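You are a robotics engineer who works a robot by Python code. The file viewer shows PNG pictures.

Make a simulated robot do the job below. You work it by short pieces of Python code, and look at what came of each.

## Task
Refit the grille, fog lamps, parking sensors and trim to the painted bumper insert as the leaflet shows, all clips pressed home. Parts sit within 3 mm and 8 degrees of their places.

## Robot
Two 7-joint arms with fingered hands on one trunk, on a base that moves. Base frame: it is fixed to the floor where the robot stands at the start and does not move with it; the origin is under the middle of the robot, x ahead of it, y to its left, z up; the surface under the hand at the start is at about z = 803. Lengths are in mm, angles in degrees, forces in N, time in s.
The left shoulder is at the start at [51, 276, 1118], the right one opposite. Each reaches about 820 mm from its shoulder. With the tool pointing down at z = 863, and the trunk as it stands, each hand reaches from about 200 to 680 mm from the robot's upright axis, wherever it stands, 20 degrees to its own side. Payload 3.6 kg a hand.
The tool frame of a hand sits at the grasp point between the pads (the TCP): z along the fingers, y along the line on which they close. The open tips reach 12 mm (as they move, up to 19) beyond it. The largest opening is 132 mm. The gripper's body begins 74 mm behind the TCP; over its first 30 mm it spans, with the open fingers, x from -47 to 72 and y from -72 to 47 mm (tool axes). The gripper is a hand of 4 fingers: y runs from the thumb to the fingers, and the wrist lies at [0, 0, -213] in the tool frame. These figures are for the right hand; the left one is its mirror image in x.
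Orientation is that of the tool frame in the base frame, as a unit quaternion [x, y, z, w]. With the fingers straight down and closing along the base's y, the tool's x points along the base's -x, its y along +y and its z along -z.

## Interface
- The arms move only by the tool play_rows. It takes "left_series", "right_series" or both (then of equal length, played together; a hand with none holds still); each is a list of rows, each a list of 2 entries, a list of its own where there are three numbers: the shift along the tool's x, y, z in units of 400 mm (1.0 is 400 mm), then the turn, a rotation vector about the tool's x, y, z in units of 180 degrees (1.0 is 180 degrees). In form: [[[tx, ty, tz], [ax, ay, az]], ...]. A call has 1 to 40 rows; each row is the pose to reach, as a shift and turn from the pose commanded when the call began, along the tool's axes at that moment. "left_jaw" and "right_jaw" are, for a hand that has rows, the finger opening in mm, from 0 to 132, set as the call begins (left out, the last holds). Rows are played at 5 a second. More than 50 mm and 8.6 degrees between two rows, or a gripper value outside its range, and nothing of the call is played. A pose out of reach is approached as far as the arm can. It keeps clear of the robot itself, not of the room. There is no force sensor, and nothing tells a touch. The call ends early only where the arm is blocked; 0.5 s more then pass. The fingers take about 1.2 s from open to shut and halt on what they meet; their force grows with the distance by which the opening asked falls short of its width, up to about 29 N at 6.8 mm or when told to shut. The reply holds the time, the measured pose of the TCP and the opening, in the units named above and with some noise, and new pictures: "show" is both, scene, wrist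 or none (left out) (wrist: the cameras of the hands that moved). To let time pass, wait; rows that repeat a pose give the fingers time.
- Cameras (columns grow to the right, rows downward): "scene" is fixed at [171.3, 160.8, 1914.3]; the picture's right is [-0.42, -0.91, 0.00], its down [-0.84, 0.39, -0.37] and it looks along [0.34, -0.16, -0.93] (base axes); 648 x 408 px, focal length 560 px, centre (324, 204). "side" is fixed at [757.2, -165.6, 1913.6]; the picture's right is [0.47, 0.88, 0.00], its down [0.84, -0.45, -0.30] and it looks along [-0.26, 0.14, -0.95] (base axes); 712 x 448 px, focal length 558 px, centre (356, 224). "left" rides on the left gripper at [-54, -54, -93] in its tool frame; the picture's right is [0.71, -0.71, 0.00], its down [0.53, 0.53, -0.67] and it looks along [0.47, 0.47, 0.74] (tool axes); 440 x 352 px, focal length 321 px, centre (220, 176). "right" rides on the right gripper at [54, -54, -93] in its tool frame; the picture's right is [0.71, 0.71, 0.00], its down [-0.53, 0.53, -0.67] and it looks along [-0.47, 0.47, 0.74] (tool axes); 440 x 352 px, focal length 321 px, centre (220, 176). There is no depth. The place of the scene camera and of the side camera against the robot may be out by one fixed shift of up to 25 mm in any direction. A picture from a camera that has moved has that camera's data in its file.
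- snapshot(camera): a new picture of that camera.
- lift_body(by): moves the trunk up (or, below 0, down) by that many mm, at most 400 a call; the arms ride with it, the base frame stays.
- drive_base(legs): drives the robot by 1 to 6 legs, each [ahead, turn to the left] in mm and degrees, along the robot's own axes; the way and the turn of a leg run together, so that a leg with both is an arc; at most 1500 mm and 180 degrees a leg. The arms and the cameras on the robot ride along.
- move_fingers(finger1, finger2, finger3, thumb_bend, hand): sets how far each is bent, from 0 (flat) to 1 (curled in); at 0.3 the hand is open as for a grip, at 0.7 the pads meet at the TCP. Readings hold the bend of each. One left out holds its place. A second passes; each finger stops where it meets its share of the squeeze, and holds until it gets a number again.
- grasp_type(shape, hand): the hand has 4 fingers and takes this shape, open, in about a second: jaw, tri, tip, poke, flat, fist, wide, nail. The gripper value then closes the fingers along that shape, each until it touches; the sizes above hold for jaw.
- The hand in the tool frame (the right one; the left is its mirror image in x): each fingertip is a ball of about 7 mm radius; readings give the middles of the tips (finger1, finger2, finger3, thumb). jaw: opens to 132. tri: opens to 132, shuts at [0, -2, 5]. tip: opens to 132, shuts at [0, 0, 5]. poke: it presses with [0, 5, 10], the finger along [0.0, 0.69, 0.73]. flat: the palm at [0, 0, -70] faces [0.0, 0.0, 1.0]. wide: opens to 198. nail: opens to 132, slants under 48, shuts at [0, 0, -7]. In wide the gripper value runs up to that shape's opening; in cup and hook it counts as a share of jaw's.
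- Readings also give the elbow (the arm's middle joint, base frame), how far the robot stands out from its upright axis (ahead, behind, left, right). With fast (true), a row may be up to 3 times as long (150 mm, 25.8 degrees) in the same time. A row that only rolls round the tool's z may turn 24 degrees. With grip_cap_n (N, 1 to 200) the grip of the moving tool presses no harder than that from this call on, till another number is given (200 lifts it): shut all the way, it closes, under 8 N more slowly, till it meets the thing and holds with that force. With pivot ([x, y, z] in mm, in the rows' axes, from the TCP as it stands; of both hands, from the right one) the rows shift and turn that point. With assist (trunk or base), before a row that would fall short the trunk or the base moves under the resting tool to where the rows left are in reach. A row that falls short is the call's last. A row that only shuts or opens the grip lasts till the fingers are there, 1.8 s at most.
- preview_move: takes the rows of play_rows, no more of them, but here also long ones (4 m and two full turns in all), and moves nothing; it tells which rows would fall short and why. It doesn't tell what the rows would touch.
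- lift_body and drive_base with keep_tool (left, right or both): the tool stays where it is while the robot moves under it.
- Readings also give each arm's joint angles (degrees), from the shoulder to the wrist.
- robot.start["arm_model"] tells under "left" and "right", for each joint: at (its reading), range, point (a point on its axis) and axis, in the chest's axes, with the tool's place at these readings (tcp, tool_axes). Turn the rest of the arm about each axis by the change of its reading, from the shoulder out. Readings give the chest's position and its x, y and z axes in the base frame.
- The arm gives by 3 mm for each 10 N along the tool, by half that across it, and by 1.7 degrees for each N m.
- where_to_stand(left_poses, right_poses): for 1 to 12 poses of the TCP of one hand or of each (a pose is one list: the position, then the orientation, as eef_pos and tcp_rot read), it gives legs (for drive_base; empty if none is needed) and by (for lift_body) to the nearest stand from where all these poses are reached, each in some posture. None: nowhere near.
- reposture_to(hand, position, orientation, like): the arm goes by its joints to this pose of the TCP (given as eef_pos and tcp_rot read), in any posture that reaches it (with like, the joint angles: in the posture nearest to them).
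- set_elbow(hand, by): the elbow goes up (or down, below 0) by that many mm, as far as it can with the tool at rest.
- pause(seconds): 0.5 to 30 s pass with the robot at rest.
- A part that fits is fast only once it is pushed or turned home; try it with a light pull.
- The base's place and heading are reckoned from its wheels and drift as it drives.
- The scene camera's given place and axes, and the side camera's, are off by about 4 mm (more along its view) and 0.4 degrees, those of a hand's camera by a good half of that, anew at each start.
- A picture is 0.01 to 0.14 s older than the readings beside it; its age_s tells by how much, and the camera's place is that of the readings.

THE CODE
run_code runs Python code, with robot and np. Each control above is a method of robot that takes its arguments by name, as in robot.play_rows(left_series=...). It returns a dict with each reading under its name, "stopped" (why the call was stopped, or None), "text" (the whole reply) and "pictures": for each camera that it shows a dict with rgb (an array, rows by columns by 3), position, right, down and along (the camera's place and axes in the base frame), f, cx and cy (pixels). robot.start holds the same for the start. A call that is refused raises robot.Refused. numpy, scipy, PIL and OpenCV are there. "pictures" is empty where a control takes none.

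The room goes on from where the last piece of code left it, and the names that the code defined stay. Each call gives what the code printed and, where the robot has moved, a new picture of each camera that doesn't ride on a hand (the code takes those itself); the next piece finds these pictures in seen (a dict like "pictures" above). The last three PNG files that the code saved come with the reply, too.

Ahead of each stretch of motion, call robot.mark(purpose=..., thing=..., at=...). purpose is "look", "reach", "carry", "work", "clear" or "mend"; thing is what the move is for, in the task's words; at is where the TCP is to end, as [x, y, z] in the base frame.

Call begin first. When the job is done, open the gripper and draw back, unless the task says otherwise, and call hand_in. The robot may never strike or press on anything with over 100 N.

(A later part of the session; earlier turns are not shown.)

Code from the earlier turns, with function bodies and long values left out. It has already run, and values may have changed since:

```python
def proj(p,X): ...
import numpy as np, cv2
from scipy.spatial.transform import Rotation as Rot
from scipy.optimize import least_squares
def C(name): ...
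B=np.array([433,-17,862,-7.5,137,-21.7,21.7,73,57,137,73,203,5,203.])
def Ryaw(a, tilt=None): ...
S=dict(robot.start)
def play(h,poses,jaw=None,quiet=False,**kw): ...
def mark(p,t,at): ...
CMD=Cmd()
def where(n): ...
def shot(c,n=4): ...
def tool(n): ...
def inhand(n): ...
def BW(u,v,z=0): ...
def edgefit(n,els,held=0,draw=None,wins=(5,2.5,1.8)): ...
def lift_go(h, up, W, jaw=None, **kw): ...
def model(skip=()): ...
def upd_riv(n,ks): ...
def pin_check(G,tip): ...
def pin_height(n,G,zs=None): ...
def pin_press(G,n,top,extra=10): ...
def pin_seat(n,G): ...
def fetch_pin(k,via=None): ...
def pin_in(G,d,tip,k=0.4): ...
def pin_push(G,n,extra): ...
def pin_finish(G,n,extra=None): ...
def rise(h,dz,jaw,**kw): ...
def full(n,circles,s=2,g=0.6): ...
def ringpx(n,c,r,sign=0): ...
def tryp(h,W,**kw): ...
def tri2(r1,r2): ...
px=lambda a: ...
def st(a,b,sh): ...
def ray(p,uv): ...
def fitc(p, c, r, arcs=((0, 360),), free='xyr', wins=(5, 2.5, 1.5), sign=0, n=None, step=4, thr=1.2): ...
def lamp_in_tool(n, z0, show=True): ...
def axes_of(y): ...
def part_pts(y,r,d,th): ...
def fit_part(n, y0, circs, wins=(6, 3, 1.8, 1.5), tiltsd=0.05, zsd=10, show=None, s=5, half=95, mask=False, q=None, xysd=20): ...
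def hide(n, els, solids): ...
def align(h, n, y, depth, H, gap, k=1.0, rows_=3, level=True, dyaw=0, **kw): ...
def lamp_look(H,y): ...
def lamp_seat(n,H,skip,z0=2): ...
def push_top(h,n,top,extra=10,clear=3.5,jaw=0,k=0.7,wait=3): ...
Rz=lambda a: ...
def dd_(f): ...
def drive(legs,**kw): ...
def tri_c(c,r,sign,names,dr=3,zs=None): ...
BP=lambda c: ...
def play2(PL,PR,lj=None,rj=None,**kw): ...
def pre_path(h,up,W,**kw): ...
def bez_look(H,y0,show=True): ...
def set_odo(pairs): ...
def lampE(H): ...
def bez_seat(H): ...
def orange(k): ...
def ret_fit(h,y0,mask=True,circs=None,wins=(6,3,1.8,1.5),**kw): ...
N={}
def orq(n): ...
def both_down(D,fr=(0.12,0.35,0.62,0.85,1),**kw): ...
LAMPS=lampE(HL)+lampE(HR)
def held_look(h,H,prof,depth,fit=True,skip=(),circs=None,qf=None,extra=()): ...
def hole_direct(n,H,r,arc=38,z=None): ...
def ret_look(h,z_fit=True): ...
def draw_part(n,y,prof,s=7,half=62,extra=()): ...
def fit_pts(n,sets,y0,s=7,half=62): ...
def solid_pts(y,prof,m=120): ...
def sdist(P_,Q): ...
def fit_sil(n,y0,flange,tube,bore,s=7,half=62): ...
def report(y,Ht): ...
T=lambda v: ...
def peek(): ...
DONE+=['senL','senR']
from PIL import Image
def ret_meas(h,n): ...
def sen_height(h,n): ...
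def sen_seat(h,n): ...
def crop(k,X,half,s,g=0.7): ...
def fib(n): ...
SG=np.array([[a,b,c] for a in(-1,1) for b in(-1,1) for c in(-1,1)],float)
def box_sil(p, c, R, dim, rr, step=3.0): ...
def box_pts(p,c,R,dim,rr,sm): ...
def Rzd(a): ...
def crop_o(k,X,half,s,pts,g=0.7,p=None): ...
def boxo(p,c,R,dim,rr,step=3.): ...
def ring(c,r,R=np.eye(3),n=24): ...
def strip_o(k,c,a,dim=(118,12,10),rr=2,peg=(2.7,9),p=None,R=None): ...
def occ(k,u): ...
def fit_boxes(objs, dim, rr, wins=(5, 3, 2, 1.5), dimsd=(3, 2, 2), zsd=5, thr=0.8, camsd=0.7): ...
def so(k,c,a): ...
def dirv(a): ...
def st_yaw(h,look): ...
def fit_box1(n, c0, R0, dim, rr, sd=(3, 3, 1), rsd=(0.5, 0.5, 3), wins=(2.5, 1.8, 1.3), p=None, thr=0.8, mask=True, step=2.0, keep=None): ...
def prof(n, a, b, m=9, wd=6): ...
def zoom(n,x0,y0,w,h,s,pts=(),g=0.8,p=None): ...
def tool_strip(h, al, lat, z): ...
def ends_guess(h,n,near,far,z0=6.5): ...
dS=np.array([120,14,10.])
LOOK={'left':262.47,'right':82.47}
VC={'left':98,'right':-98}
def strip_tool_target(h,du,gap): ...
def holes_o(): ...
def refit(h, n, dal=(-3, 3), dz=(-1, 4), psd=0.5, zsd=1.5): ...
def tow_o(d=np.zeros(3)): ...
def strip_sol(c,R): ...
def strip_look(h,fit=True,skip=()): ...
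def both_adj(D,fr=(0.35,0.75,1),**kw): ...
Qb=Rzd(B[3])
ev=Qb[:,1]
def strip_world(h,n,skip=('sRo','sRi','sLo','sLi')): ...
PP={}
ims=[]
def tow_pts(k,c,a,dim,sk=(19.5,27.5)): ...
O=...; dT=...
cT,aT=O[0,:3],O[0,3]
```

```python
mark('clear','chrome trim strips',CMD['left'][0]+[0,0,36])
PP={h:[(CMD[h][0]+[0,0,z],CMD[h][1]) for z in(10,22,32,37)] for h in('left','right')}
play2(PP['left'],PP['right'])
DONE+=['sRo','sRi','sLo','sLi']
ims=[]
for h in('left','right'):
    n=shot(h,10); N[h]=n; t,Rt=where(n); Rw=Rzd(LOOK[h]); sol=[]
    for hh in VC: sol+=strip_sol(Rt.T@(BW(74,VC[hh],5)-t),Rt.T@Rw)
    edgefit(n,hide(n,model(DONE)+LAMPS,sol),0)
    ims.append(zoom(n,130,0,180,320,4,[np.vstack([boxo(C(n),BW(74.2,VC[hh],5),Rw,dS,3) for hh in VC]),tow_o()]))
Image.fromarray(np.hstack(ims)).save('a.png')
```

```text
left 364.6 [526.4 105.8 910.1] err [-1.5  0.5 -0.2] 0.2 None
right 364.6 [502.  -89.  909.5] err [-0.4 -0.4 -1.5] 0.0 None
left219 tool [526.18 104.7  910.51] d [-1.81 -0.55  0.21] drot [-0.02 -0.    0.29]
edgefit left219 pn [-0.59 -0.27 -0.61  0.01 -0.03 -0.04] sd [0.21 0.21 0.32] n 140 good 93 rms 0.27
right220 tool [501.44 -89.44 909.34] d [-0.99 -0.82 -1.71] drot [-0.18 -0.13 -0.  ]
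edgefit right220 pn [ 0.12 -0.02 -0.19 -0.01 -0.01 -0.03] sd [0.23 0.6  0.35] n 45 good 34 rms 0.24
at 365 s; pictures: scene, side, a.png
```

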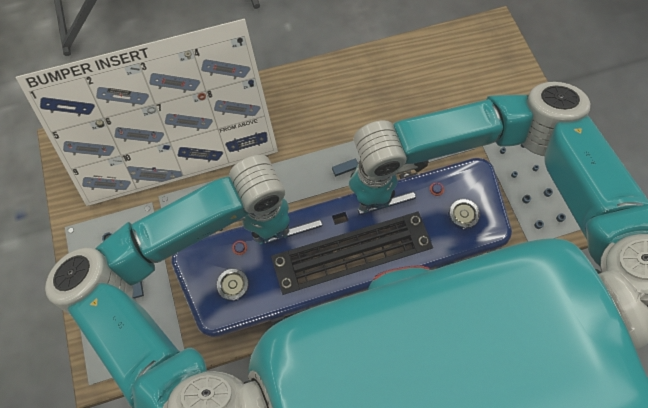

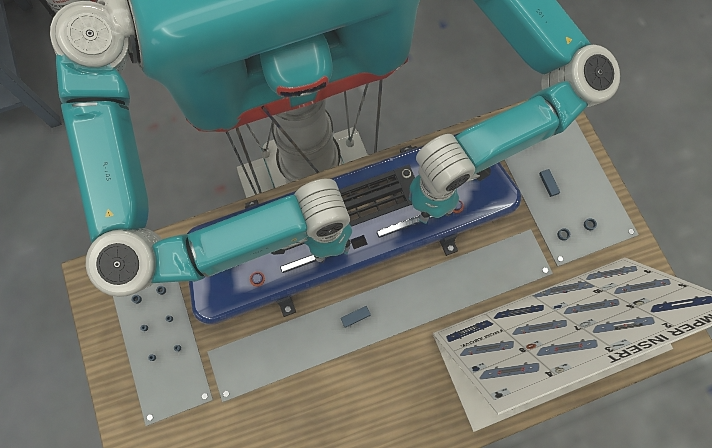

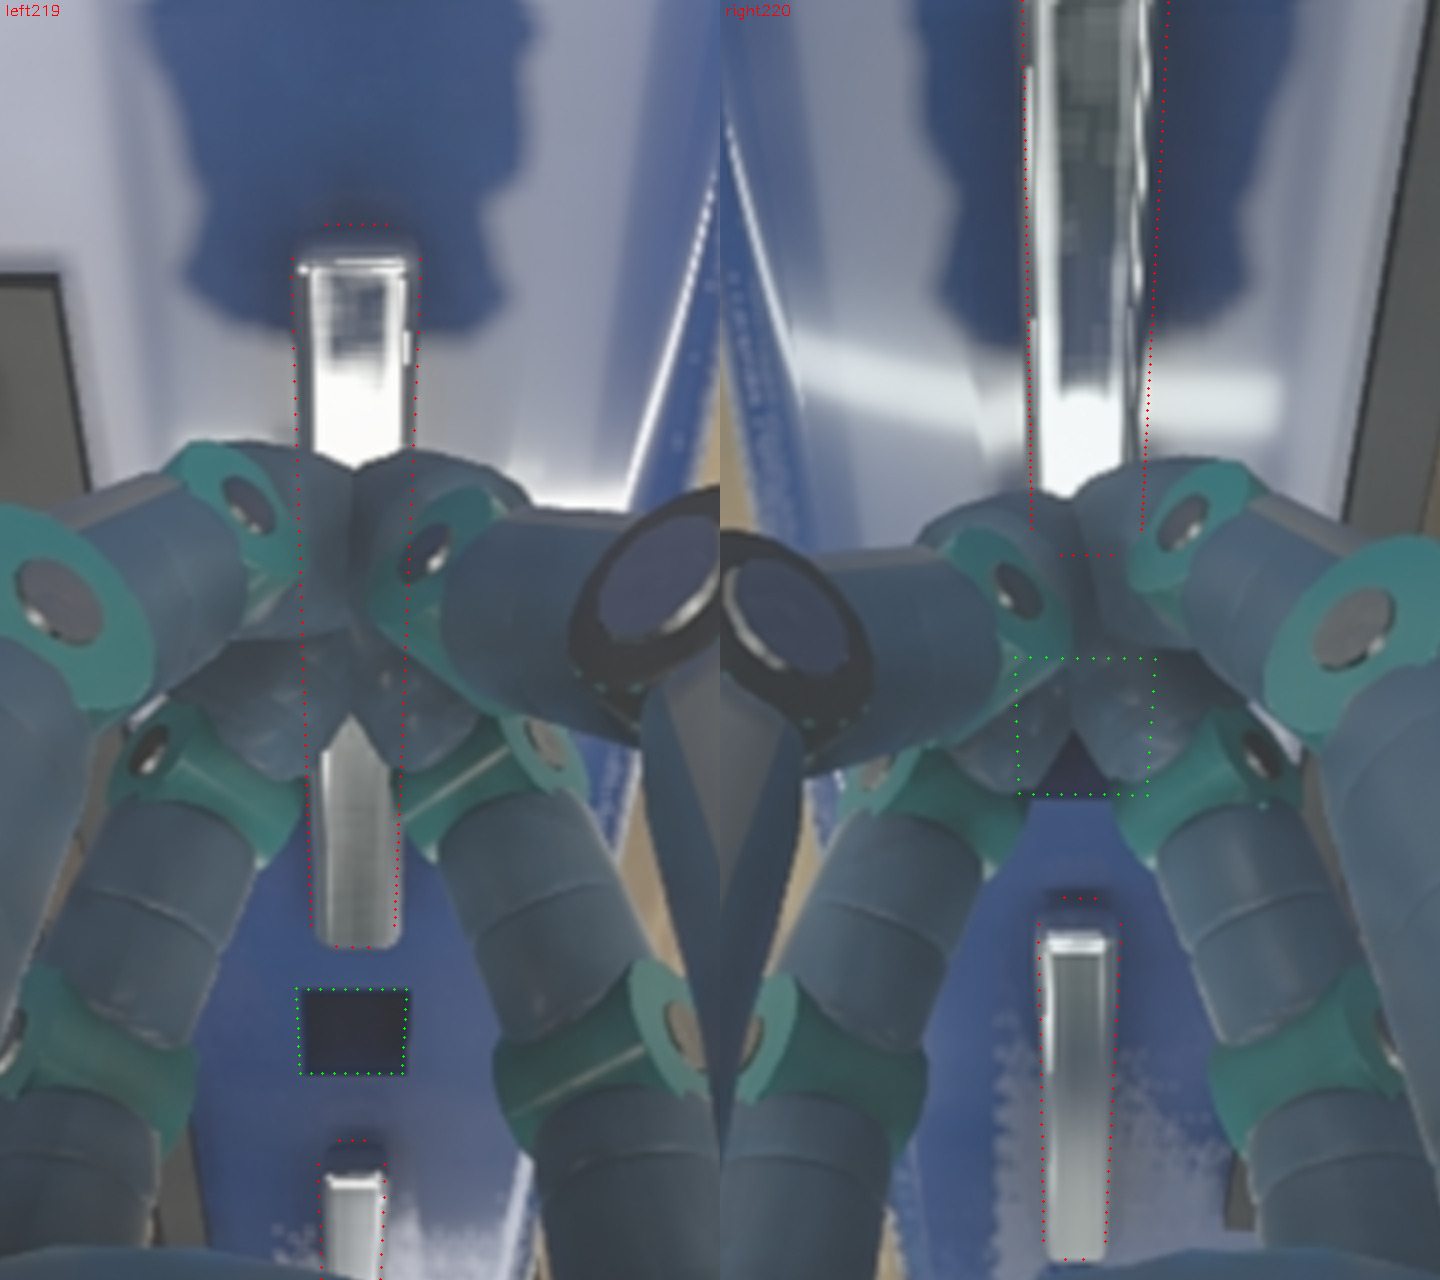

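```python
dT=np.array([28.4,36.,8.]); cT=np.array([466.0,403.6,815.3]); ywT=178.
PL=pre_path('left',[],[(np.r_[cT[:2]+[1.2,1.0],910.],ywT),(np.r_[cT[:2]+[1.2,1.0],843.],ywT)],rad=50)
PR=pre_path('right',[],[(np.array([440,-340,990.]),128.)],rad=50)
print(len(PL),len(PR),np.array([p for p,_ in PL]).round(0).tolist())
print(tryp('left',[(np.r_[cT[:2],910.],ywT),(np.r_[cT[:2],820.],ywT),(np.r_[cT[:2],910.],ywT),(BW(74,0,50),172.5),(BW(74,0,8),172.5)],vmax=49,acc=49,vend=30,wmax=8.5))
mark('reach','tow cover',np.r_[cT[:2],822])
play2(PL,PR,50,50)
n=shot('left',10); N['left']=n; t,Rt=where(n)
c,R,pts=fit_box1(n,cT,Rzd(aT),dT,1.5,sd=(3,3,0.5),rsd=(0.1,0.1,3),wins=(6,4,2.5,1.5)); print(c,np.degrees(np.arctan2(R[1,0],R[0,0])),Rt.T@(c-t))
Image.fromarray(crop_o(n,c,100,5,pts+tow_pts(n,c,np.degrees(np.arctan2(R[1,0],R[0,0])),dT)[1:])).save('a.png')
```

```text
13 11 [[525.0, 121.0, 910.0], [519.0, 152.0, 910.0], [510.0, 193.0, 910.0], [502.0, 233.0, 910.0], [494.0, 274.0, 910.0], [485.0, 315.0, 910.0], [477.0, 355.0, 910.0], [470.0, 393.0, 901.0], [467.0, 405.0, 877.0], [467.0, 405.0, 861.0], [467.0, 405.0, 855.0], [467.0, 405.0, 849.0], [467.0, 405.0, 843.0]]
left hand would fall short: row 18, 19 (row 18: the arm would meet the other arm; short by 21.0 mm and 0.0 degrees; the last pose is in reach with the trunk moved by -250.0 mm; with assist the robot looks for a place from which the rows are in reach)
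left fingertips at the last pose, as now bent (base frame): [[507.0, -30.0, 863.0], [500.0, -34.0, 863.0], [506.0, -40.0, 863.0], [511.0, -35.0, 863.0]]
left 367.4 [467.2 405.1 842.2] err [ 0.   0.5 -0.8] 49.5 None
right 367.4 [ 438.6 -342.5  988.6] err [-1.4 -2.5 -1.4] 49.5 None
left221 tool [466.62 404.27 842.83] d [-0.58 -0.33 -0.17] drot [-0.02 -0.06  0.16]
left221 box d [ 0.75  0.19 -0.14] rot [-0.   -0.    0.04] sd [0.12 0.15 0.32] [0.1  0.1  0.37] n 116 med 0.1 0.16
[466.76 403.76 815.16] -1.9293442405611911 [ 0.5  -0.12 27.66]
at 367 s; pictures: scene, side, a.png
```

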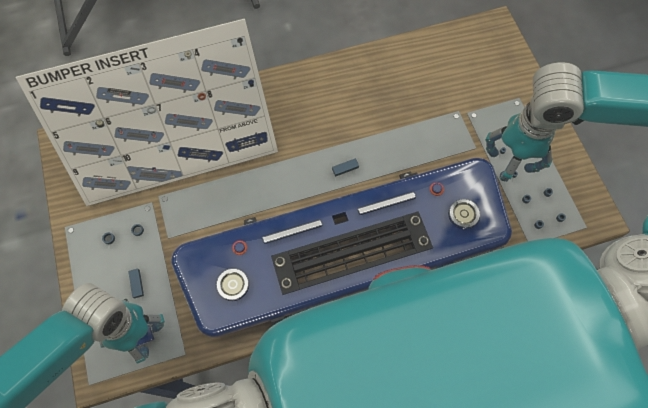

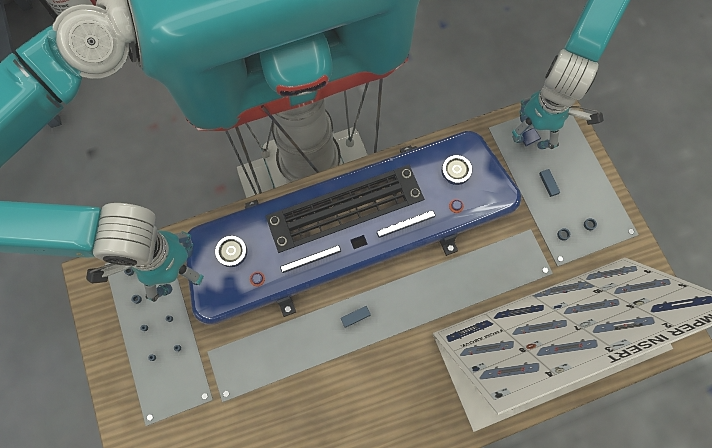

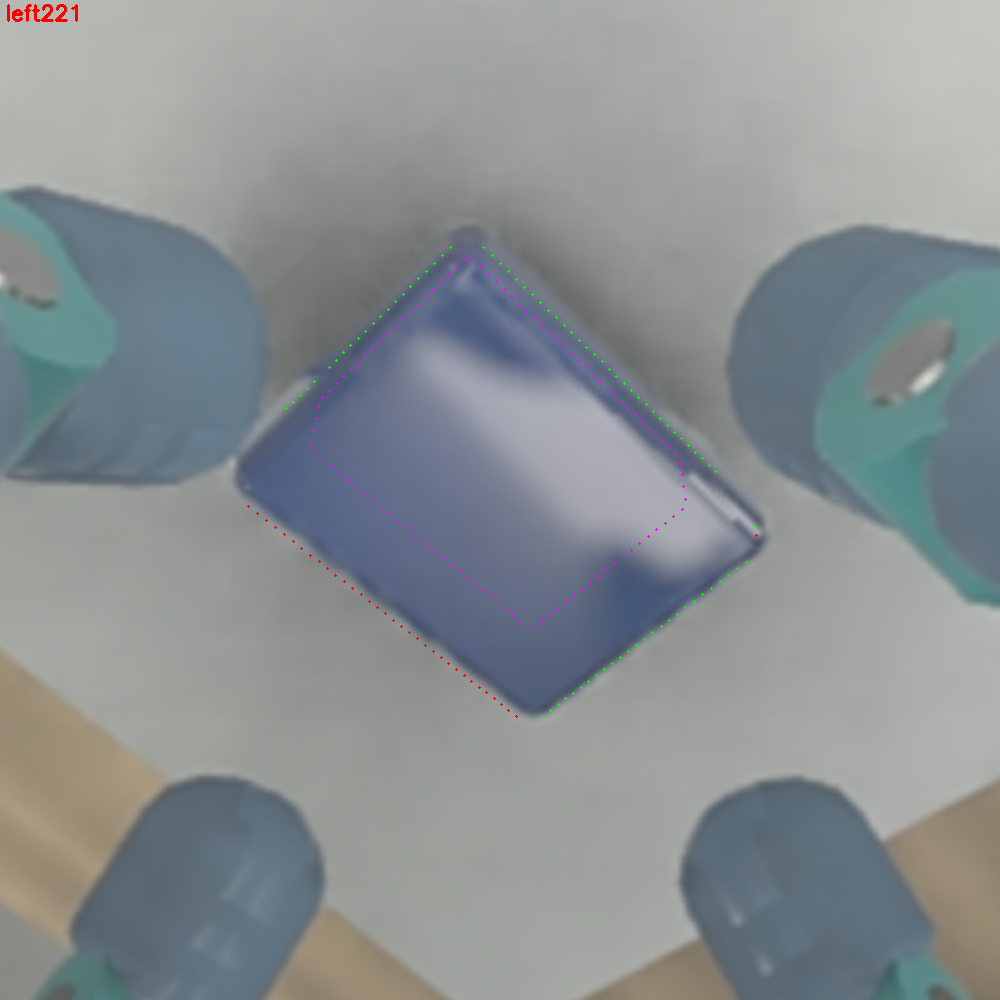

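```python
dT=np.array([28.,36.,8.])
p0,R0=CMD['left']; d=np.r_[(c-t)[:2]*0.6,821.9-t[2]]; print(d)
play('left',[(p0+np.r_[d[:2]*min(1,3*f+0.4),d[2]*f],R0) for f in(0.12,0.35,0.62,0.85,1)])
n=shot('left',10); N['left']=n; t,Rt=where(n)
c,R,pts=fit_box1(n,c,R,dT,1.5,sd=(3,3,0.7),rsd=(0.1,0.1,3),wins=(6,4,2.5,1.5)); print(c,np.degrees(np.arctan2(R[1,0],R[0,0])),Rt.T@(c-t))
Image.fromarray(crop_o(n,c,100,5,pts)).save('a.png')
```

```text
[  0.08  -0.31 -20.93]
left t 368.7 pos [466.93 404.73 820.2 ] err [-0.35  0.44 -1.87] rot err [-0.08  0.08  0.15] yaw 178.1 w 49.5 stop None
left222 tool [466.19 404.26 820.65] d [-1.09 -0.04 -1.42] drot [-0.04 -0.04  0.15]
left222 box d [-0.5   0.25 -1.73] rot [ 0.01 -0.01  0.39] sd [0.22 0.17 0.31] [0.1  0.1  0.36] n 130 med 0.29 0.31
[466.26 404.03 813.43] -1.5391462328629266 [ 0.22 -0.07  7.21]
at 369 s; pictures: scene, side, a.png
```

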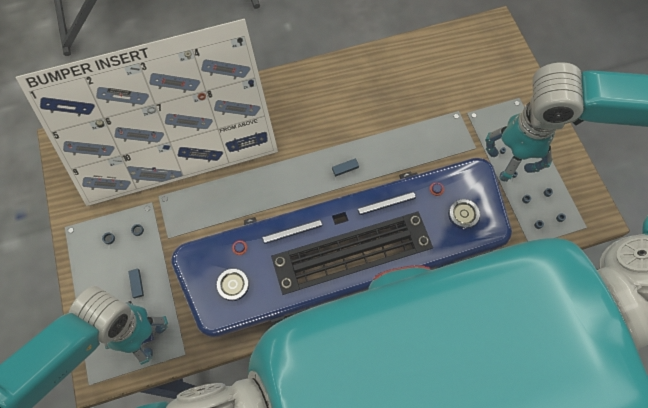

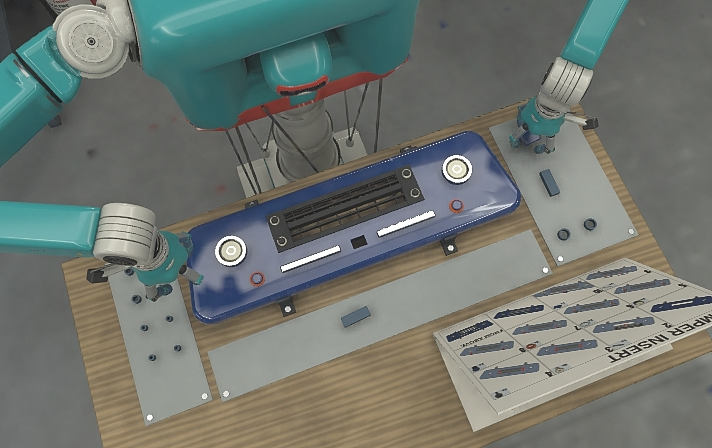

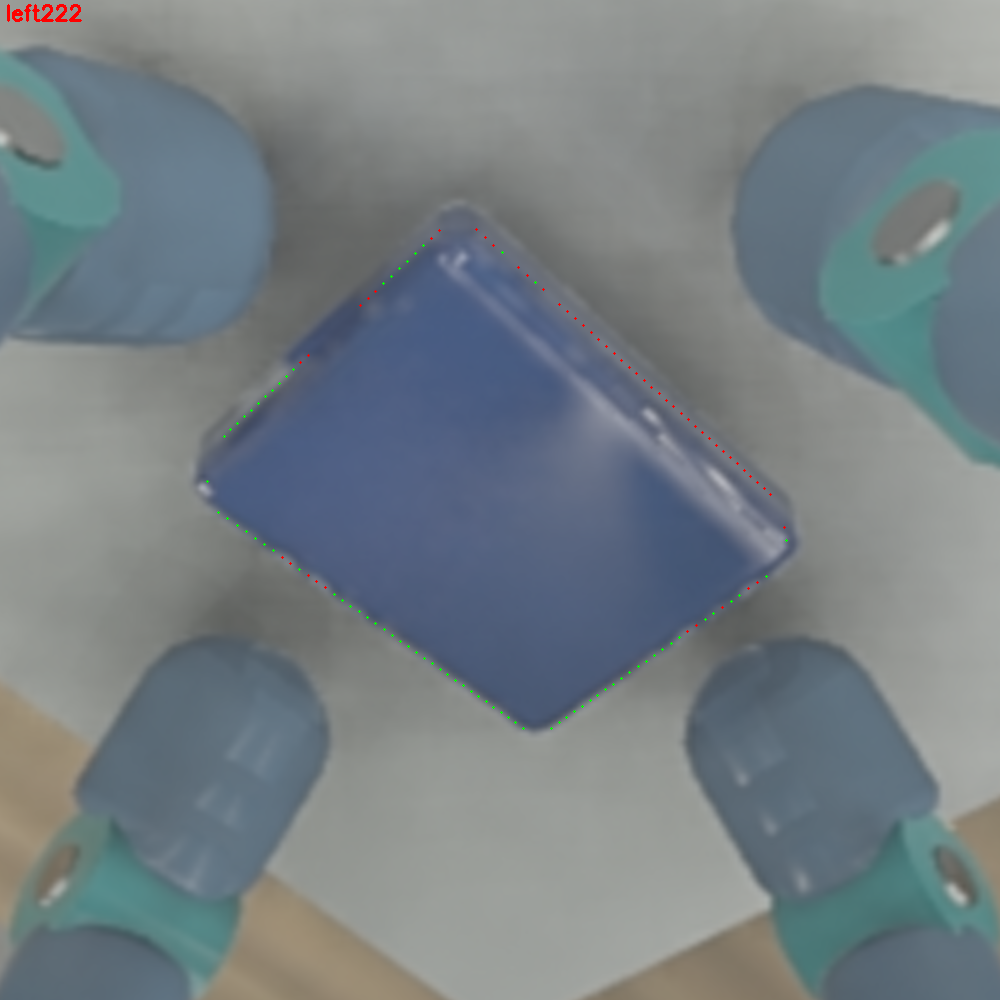

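```python
O,dT1=fit_boxes([(['left189','left201','right117','left130','left126','right119','left221','left222'],[466.5,403.8,815.2,-1.9])],np.array([28,36,8.]),1.5,wins=(2,1.5,1.2),dimsd=(1,1,1),zsd=1)
c,R,pts=fit_box1('left222',O[0,:3],Rzd(O[0,3]),dT,1.5,sd=(3,3,0.7),rsd=(0.1,0.1,3),wins=(2,1.5,1.2)); t,Rt=tool('left222'); TP=(Rt.T@(c-t),Rt.T@R); print(TP[0])
im0=crop_o('left222',c,90,5,pts)
p0,R0=CMD['left']; play('left',[(p0+[0,0,1.0],R0)]*4,jaw=0,grip_cap_n=7)
n=shot('left',10); N['left']=n; t,Rt=where(n); print(S['left_fingertips'])
Image.fromarray(np.hstack([im0,crop_o(n,TP[0],90,5,[boxo(inhand(n),TP[0]+[0,0,1],TP[1],dT,1.5)],p=inhand(n))])).save('a.png')
```

```text
[[466.76 403.17 814.94  -2.03]] dim [27.76 36.08  8.41]
[('left189', 69, 0.22, [-0.1, -0.1, 0.0]), ('left201', 60, 0.23, [0.3, 0.2, -0.5]), ('right117', 35, 0.1, [-0.1, -0.0, -0.1]), ('left130', 35, 0.12, [-0.3, -0.0, -0.0]), ('left126', 38, 0.12, [-0.0, 0.1, 0.1]), ('right119', 34, 0.1, [-0.0, 0.2, 0.3]), ('left221', 121, 0.1, [-0.1, -0.4, 0.4]), ('left222', 84, 0.17, [0.4, -0.0, -0.1])]
left222 box d [-0.46  0.03 -0.07] rot [-0.    0.   -0.12] sd [0.22 0.23 0.54] [0.1 0.1 0.4] n 83 med 0.02 0.21
[ 1.03 -0.14  5.77]
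left t 370.0 pos [465.73 404.83 823.1 ] err [-1.55  0.53  0.03] rot err [ 0.08 -0.08  0.15] yaw 178.1 w 28.9 stop None
left223 tool [465.   404.05 823.26] d [-2.29 -0.24  0.19] drot [ 0.09 -0.09  0.16]
[[-24.0, 0.5, 5.5], [-0.4, 20.7, 5.6], [24.6, 0.0, 5.4], [0.3, -21.2, 5.1]]
at 370 s; pictures: scene, side, a.png
```

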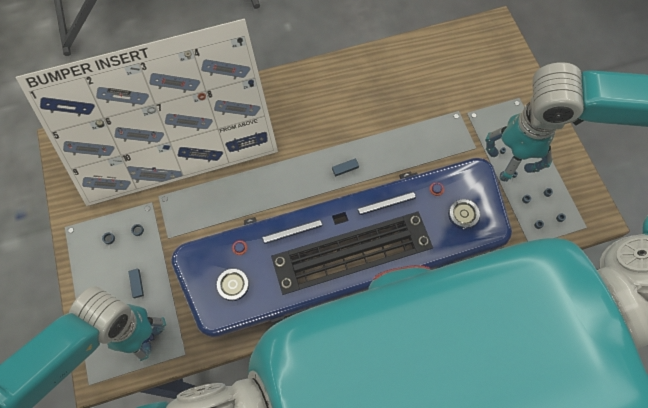

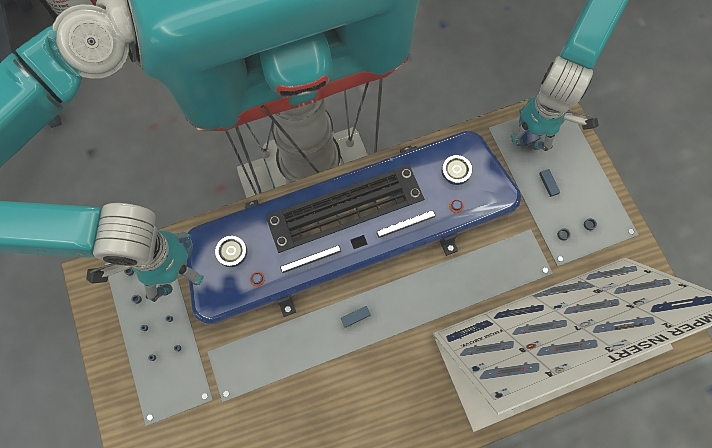

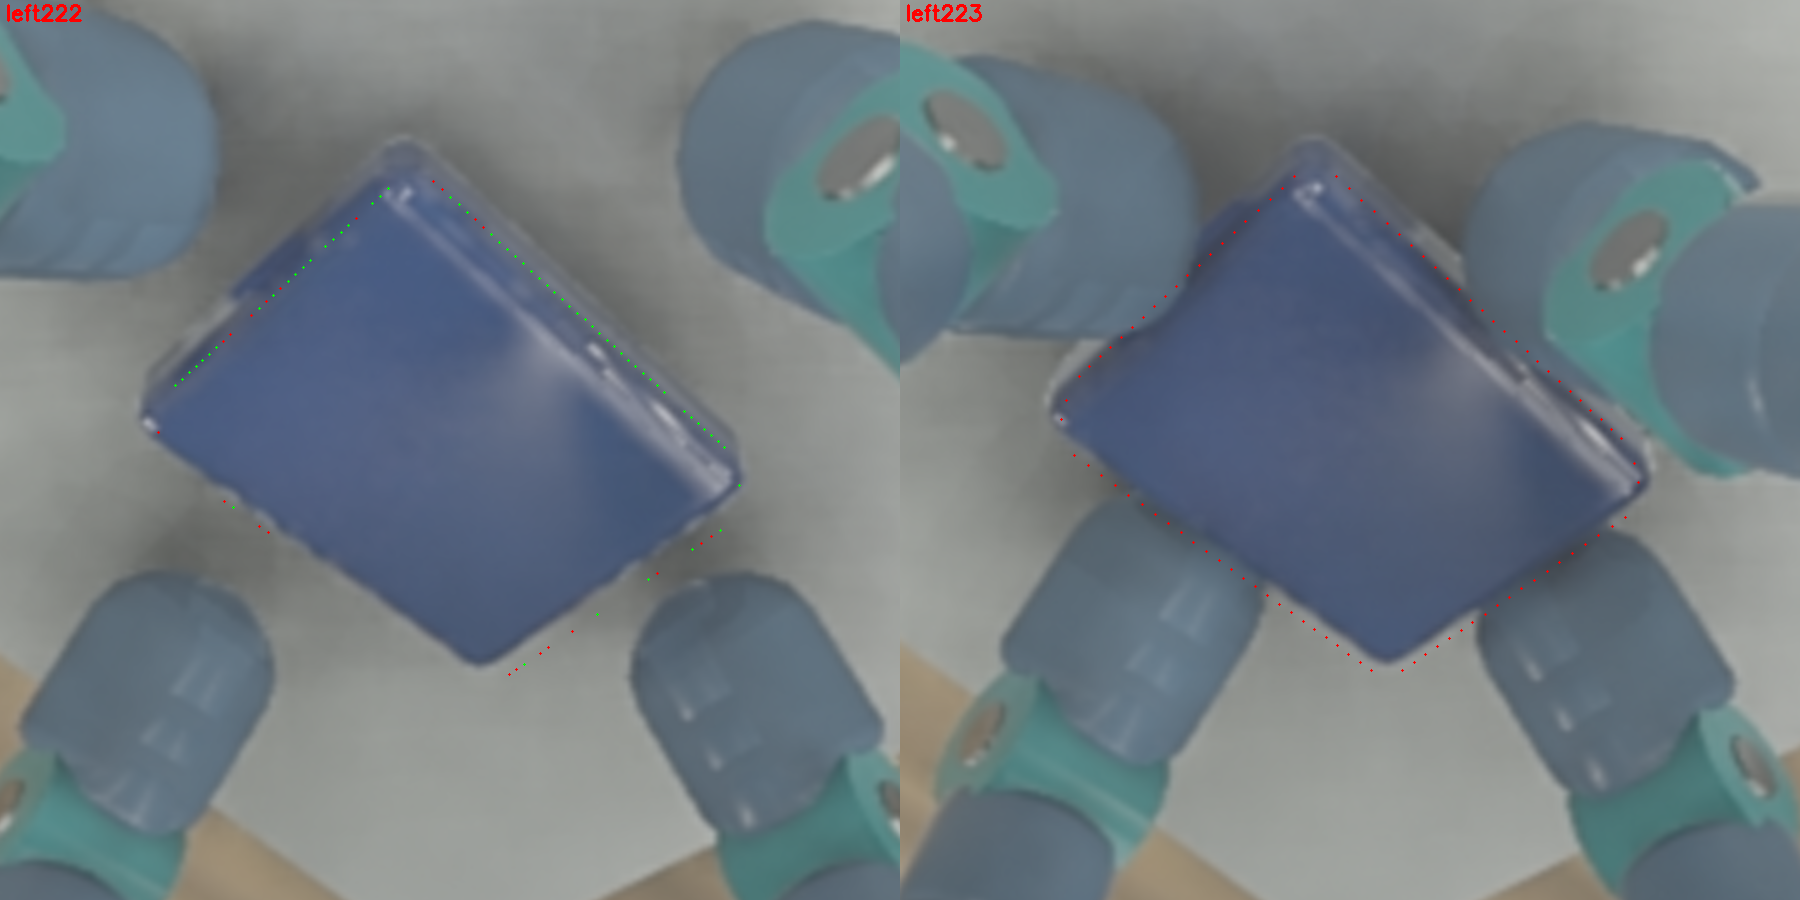

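```python
SPH=fib(400)
def extremes(p,c,R,dim,rr):
    cs=c+(SG*(np.array(dim)/2-rr))@R.T; u=proj(p,cs); dep=(cs-p['position'])@p['along']; rad=rr*p['f']/dep
    i=np.argmin(u[:,1]-rad); j=np.argmax(u[:,1]+rad)
    return np.array([u[i,0],u[i,1]-rad[i],u[j,0],u[j,1]+rad[j],(u[:,0]-rad).min(),(u[:,0]+rad).max()])
def corner_guess(n,c0,R0,m,dim,rr=1.5,zsd=1.0):
    q=inhand(n); f=lambda x: np.r_[(extremes(q,c0+x[:3],R0@Rzd(x[3]),dim,rr)-m)/[1,.4,1,.4,.4,.4],x[2]/zsd]
    s=least_squares(f,np.zeros(4)); print('guess',(c0+s.x[:3]).round(2),s.x[3].round(2),s.fun.round(1)); return c0+s.x[:3],R0@Rzd(s.x[3])
q=inhand('left223'); u=proj(q,TP[0]); o=np.array([int(u[0]-90),int(u[1]-90)])
m=np.array([o[0]+414/5,o[1]+135/5,o[0]+486/5,o[1]+665/5,o[0]+149/5,o[0]+751/5])
c,R=corner_guess('left223',np.array([0.3,-0.25,8.2]),TP[1],m,dT)
c,R,pts=fit_box1('left223',c,R,dT,1.5,sd=(1,1,0.7),rsd=(0.5,0.5,2),wins=(1.5,1.2),p=q,mask=True); print(c.round(2)); TP=(c,R)
Image.fromarray(crop_o('left223',c,75,7,pts,p=q)).save('a.png')
```

```text
guess [-1.18 -2.37  5.13] 0.22 [-0.2 -0.1  0.6 -0.2  0.9 -1.1 -3.1]
left223 box d [0.31 0.16 0.43] rot [ 0.01  0.1  -0.62] sd [0.2  0.21 0.35] [0.44 0.43 0.36] n 59 med -0.08 0.12
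[-1.34 -2.68  4.7 ]
at 370 s; pictures: a.png
```

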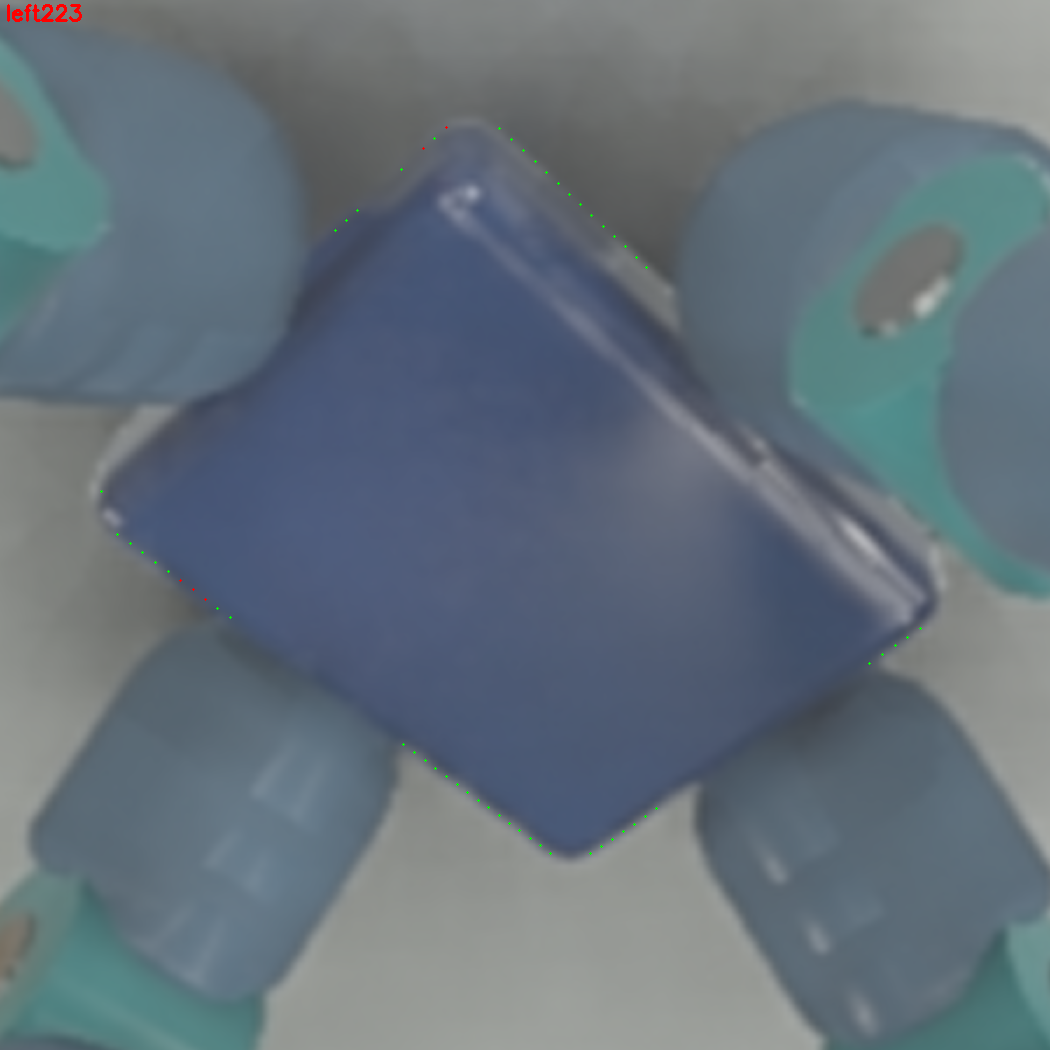

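```python
r=robot.snapshot(camera='left'); print(r['text'][:1500])
n=shot('left',10); N['left']=n; t,Rt=where(n); print(S['left_fingertips'],S['left_width'],S['left_bend'])
q=inhand(n); tips=[ring(np.array(f),7.,Rot.align_vectors([np.array(f)-q['position']],[[0,0,1.]])[0].as_matrix(),40) for f in S['left_fingertips']]
Image.fromarray(crop_o(n,TP[0],100,5,[boxo(q,TP[0],TP[1],dT,1.5),np.vstack(tips)],p=q)).save('a.png')
```

```text
taken
left224 tool [465.   404.05 823.26] d [-2.29 -0.24  0.19] drot [ 0.09 -0.09  0.16]
[[-24.0, 0.5, 5.5], [-0.4, 20.7, 5.6], [24.6, 0.0, 5.4], [0.3, -21.2, 5.1]] 28.9 [0.59, 0.62, 0.59, 0.62]
at 370 s; pictures: a.png
```

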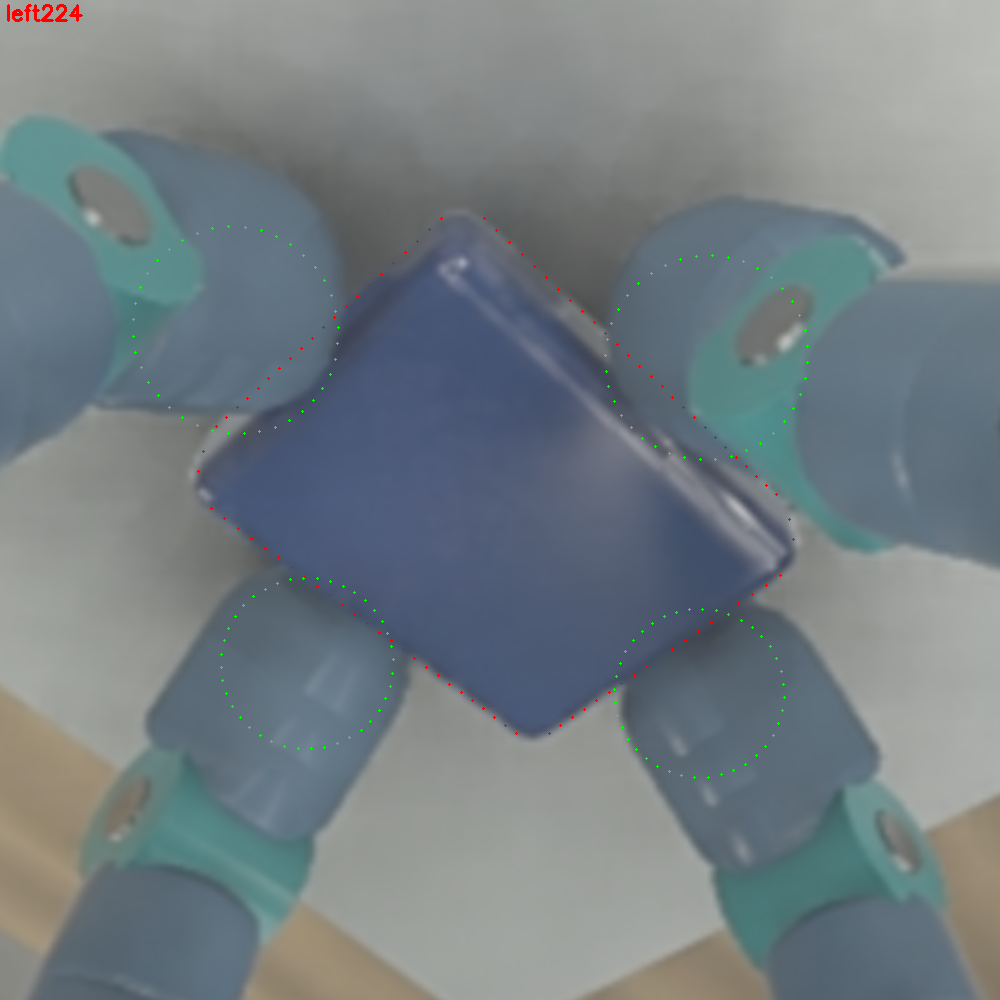

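```python
t2,R2=tool('left222'); q=inhand('left222'); 
# corners of the cover in left222, read from the crop above
cc=np.array([466.76,403.17,814.94])+Rzd(-2.03)@[-0.46,0.03,-0.07]; u=proj(C('left222'),cc); o=np.array([int(u[0]-90),int(u[1]-90)])
m=np.array([o[0]+403/5,o[1]+135/5,o[0]+480/5,o[1]+667/5,o[0]+139/5,o[0]+745/5])
c,R=corner_guess('left222',np.array([0.,0,5.6]),TP[1],m,dT,zsd=0.3); print('world',t2+R2@c)
for rr in(1.0,1.5,2.0):
    for n,c0 in(('left222',c),('left223',c+[0.4,0,0.5])):
        c1,R1,pts=fit_box1(n,c0,R,dT,rr,sd=(2,2,2),rsd=(0.1,0.1,2),wins=(2,1.5,1.2),p=inhand(n)); print(rr,n,c1.round(2),(tool(n)[0]+tool(n)[1]@c1).round(2))
    c1,R1,pts=fit_box1('left221',np.array([466.9,403.8,815.2]),Rzd(-2),dT,rr,sd=(2,2,2),rsd=(0.1,0.1,2),wins=(2,1.5,1.2)); print(rr,'221',c1.round(2))
```

```text
guess [-1.63 -1.96  5.03] 1.02 [-0.2  0.2  0.7 -0.9  1.6 -1.8 -1.9]
world [468.21 405.82 815.62]
left222 box d [-0.08 -0.2  -0.19] rot [ 0.  0. -1.] sd [0.14 0.13 0.26] [0.1  0.1  0.31] n 143 med -0.01 0.21
1.0 left222 [-1.43 -1.88  5.22] [468.12 405.62 815.43]
left223 box d [ 0.29 -0.32 -0.08] rot [ 0.   -0.   -0.87] sd [0.19 0.2  0.33] [0.1  0.1  0.33] n 63 med -0.01 0.1
1.0 left223 [-0.91 -2.25  5.61] [467.29 404.9  817.66]
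left221 box d [-0.46 -0.6  -1.44] rot [-0.01 -0.01  0.2 ] sd [0.16 0.16 0.36] [0.1  0.1  0.35] n 119 med 0.1 0.17
1.0 221 [466.42 403.22 813.76]
left222 box d [0.41 0.26 0.82] rot [ 0.    0.01 -1.06] sd [0.14 0.14 0.26] [0.1  0.1  0.31] n 138 med -0.01 0.21
1.5 left222 [-1.89 -2.37  4.21] [468.62 406.07 816.44]
left223 box d [0.8  0.18 0.97] rot [ 0.    0.   -0.95] sd [0.2  0.2  0.34] [0.1  0.1  0.35] n 59 med -0.02 0.1
1.5 left223 [-1.42 -2.76  4.56] [467.81 405.38 818.71]
left221 box d [ 0.   -0.18 -0.34] rot [-0.01 -0.    0.17] sd [0.15 0.16 0.34] [0.1  0.1  0.33] n 119 med 0.03 0.17
1.5 221 [466.9  403.62 814.86]
left222 box d [0.51 0.61 1.48] rot [ 0.    0.   -0.15] sd [0.17 0.14 0.26] [0.1  0.1  0.31] n 114 med -0.01 0.13
2.0 left222 [-2.24 -2.47  3.54] [468.74 406.42 817.11]
left223 box d [1.27 0.63 1.94] rot [ 0.    0.01 -1.07] sd [0.2  0.21 0.35] [0.1  0.1  0.36] n 57 med -0.03 0.11
2.0 left223 [-1.87 -3.23  3.59] [468.29 405.82 819.68]
left221 box d [0.45 0.27 0.76] rot [-0.01 -0.    0.16] sd [0.15 0.15 0.33] [0.1  0.1  0.32] n 117 med 0.0 0.1
2.0 221 [467.36 404.05 815.96]
at 370 s; pictures: none, as the robot has not moved
```

```python
TP=(np.array([-0.6,-1.7,6.2]),R1 if False else fit_box1('left223',np.array([-0.9,-2.25,5.6]),R,dT,1.5,sd=(2,2,2),rsd=(0.1,0.1,2),wins=(2,1.5,1.2),p=inhand('left223'))[1])
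def tow_target(gap):
    c,R=TP; yw=172.5; ax=Ryaw(yw)@R[:,0]; yw+=(B[3]-np.degrees(np.arctan2(ax[1],ax[0]))+90)%180-90
    return BW(74,0,4+8+gap)-Ryaw(yw)@c,yw
tg,yw=tow_target(10); tg=tg+[1.2,1.4,0.5]; p0,R0=CMD['left']; print(tg,yw)
mark('carry','tow cover',BW(74,0,13))
lift_go('left',[5,16],[(np.r_[p0[:2],908.],ywT),(np.r_[tg[:2],908.],yw),(tg,yw)],rad=35)
n=shot('left',10); N['left']=n; t,Rt=where(n); k=shot('right',10); where(k); print(S['left_fingertips'])
def cov(p,c,R): return [boxo(p,c,R,dT,1.5,2.),boxo(p,c-R@[0,0,8],R,(19.3,27.3,8),0.05,2.),tow_o()]
cw,Rw=t+Rt@TP[0],Rt@TP[1]
Image.fromarray(np.hstack([crop_o(n,cw,100,4,cov(C(n),cw,Rw)),crop_o(k,cw-[0,0,8],25,16,cov(C(k),cw,Rw))])).save('a.png')
Image.fromarray(np.hstack([full(n,[],2),full(k,[],2)])).save('b.png')
```

```text
left223 box d [0.52 0.52 1.05] rot [ 0.    0.   -0.94] sd [0.2  0.2  0.34] [0.1  0.1  0.34] n 59 med -0.02 0.08
[507.32 -32.36 888.78] 173.08152465635112
left t 374.1 pos [506.76 -33.2  888.5 ] err [-0.56 -0.84 -0.28] rot err [-0.15  0.17  0.2 ] yaw 173.3 w 28.9 stop None
left225 tool [506.51 -33.86 888.65] d [-0.81 -1.5  -0.13] drot [-0.17  0.16  0.19]
right226 tool [ 438.88 -341.59  988.36] d [-1.12 -1.59 -1.64] drot [-0.16 -0.17  0.17]
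[[-22.7, -0.2, 5.9], [0.3, 19.6, 5.0], [22.6, 0.1, 5.0], [-0.3, -19.3, 5.0]]
at 374 s; pictures: scene, side, a.png, b.png
```

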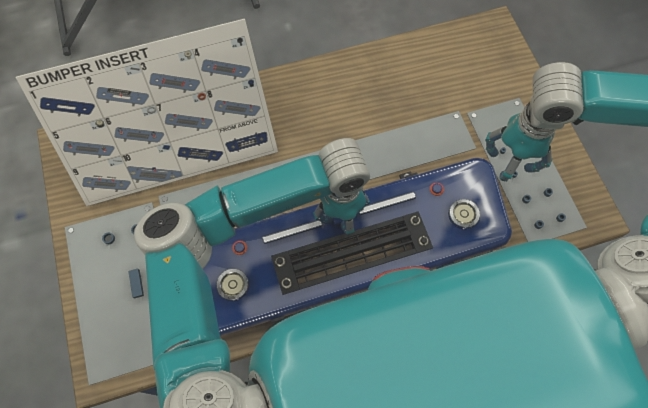

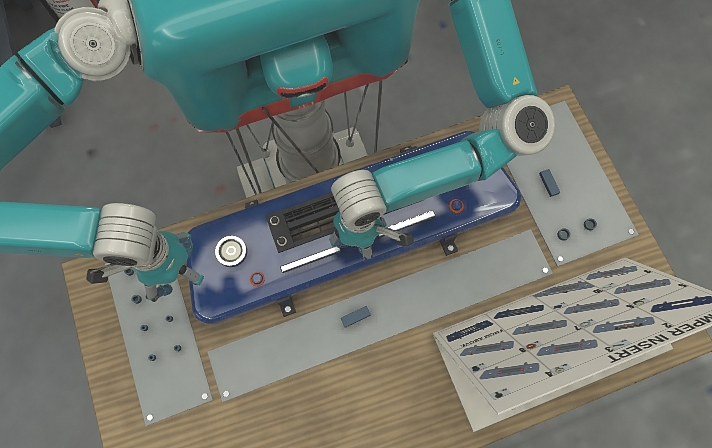

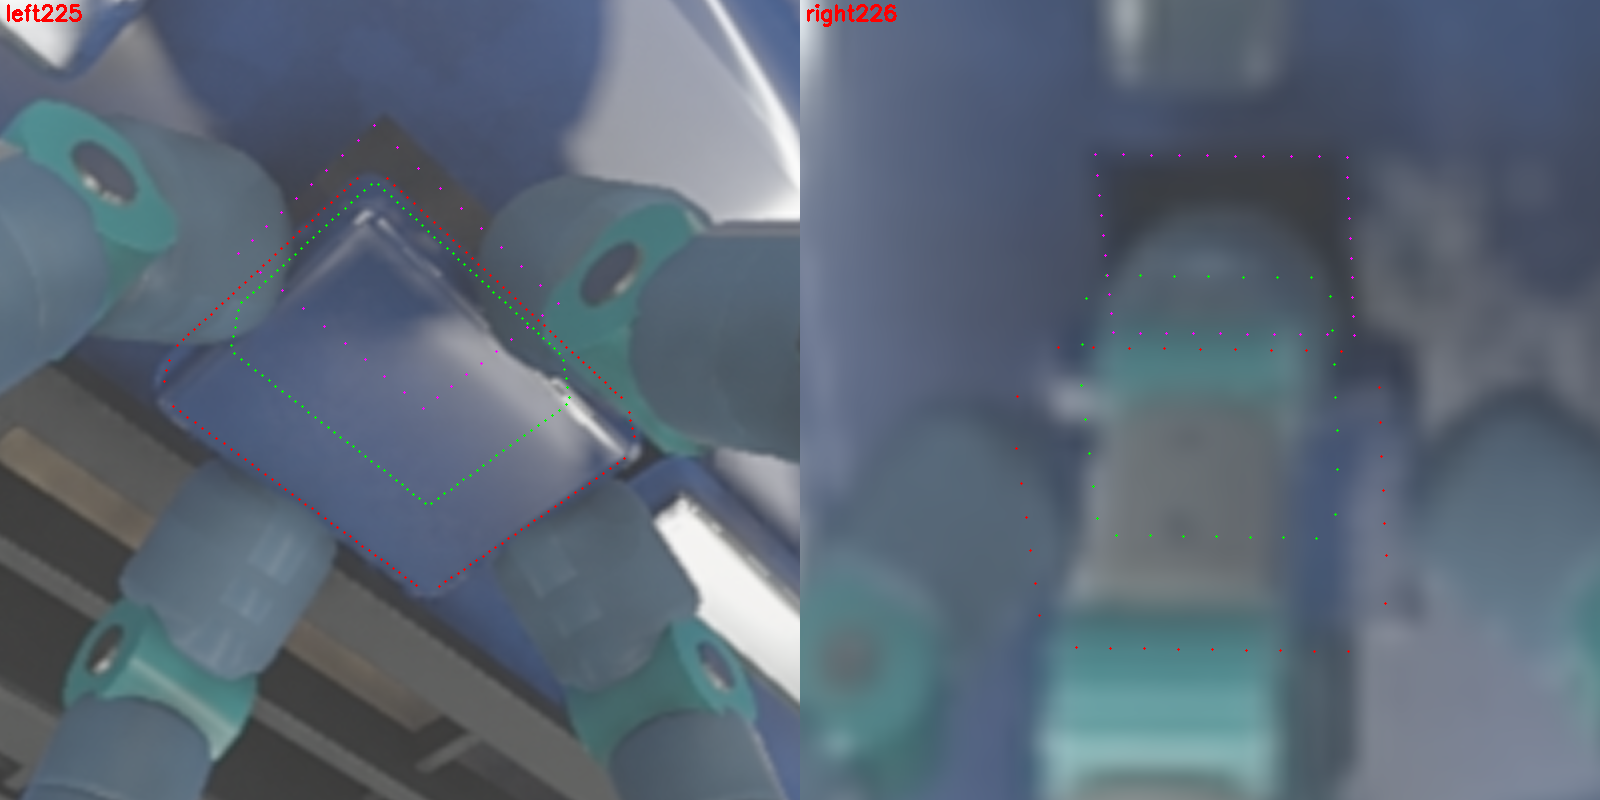

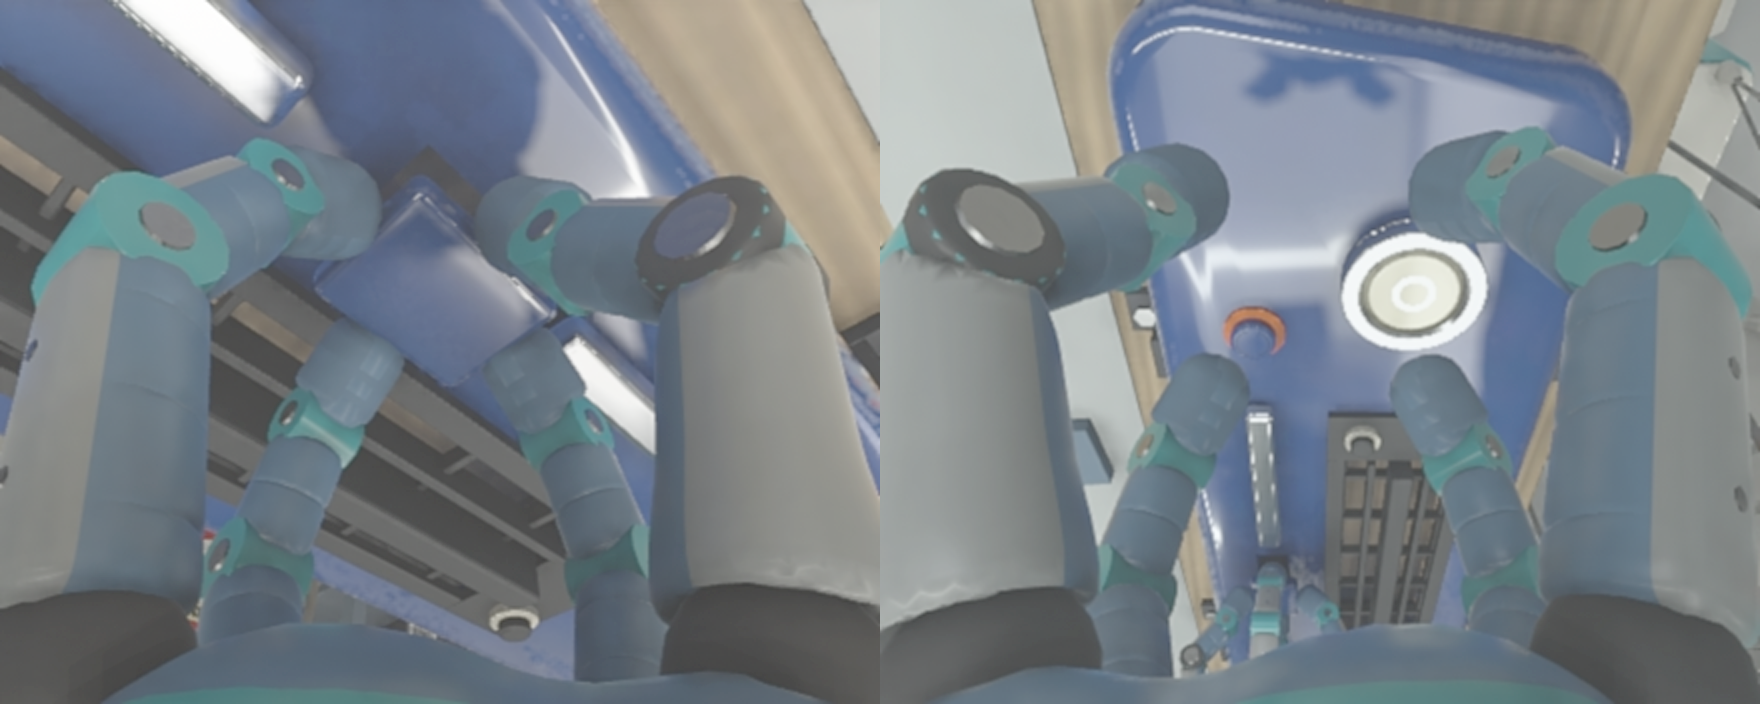

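```python
def cover_sol(c,R): return [(c+R@[a,b,0],8.) for a in(-9,-3,3,9) for b in(-13,-6.5,0,6.5,13)]
def strips_sol(n):
    t,Rt=tool(n); sol=[]
    for hh in VC: sol+=strip_sol(Rt.T@(BW(74,VC[hh],5)-t),Rt.T@Rzd(82.47))
    return sol
n='left225'; q=inhand(n)
edgefit(n,hide(n,model(DONE),cover_sol(*TP)+strips_sol(n)),0); t,Rt=tool(n); print(t)
for z in(4,6,8):
    c0=TP[0]+(z-TP[0][2])*np.array([0.53,0.53,1]); c1,R1,pts=fit_box1(n,c0,TP[1],dT,1.5,sd=(2,2,3),rsd=(0.3,0.3,2),wins=(2.5,1.5,1.2),p=q); print(c1.round(2),(Qb.T@(t+Rt@c1-BW(74,0,0))).round(2))
ims=[zoom(n,150,60,140,150,7,pts+[(tow_o()-t)@Rt],p=q,g=0.5)]
k='right226'; p=C(k); u=proj(p,BW(74,0,14)); x0,y0=int(u[0]-22),int(u[1]-22); print(x0,y0)
ims.append(zoom(k,x0,y0,44,50,21,cov(p,t+Rt@c1,Rt@R1),g=0.6))
Image.fromarray(np.hstack(ims)).save('a.png')
```

```text
edgefit left225 pn [-0.53 -0.02 -0.27  0.   -0.03 -0.03] sd [0.28 0.44 0.37] n 55 good 51 rms 0.23
[506.   -33.85 888.35]
left225 box d [0.05 0.1  1.1 ] rot [0.03 0.02 0.33] sd [0.23 0.2  0.4 ] [0.28 0.3  0.36] n 54 med -0.01 0.11
[-1.87 -2.92  2.9 ] [ 1.09  1.17 25.36]
left225 box d [0.82 1.06 2.62] rot [0.02 0.02 0.06] sd [0.32 0.22 0.56] [0.29 0.3  0.48] n 46 med -0.07 0.15
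[-1.76 -2.64  3.38] [ 0.81  1.06 24.88]
left225 box d [0.87 1.   1.45] rot [-0.01 -0.    0.5 ] sd [0.3  0.33 0.59] [0.3  0.3  1.01] n 30 med -0.06 0.15
[-0.64 -1.63  6.55] [-0.19 -0.09 21.72]
174 271
at 374 s; pictures: a.png
```

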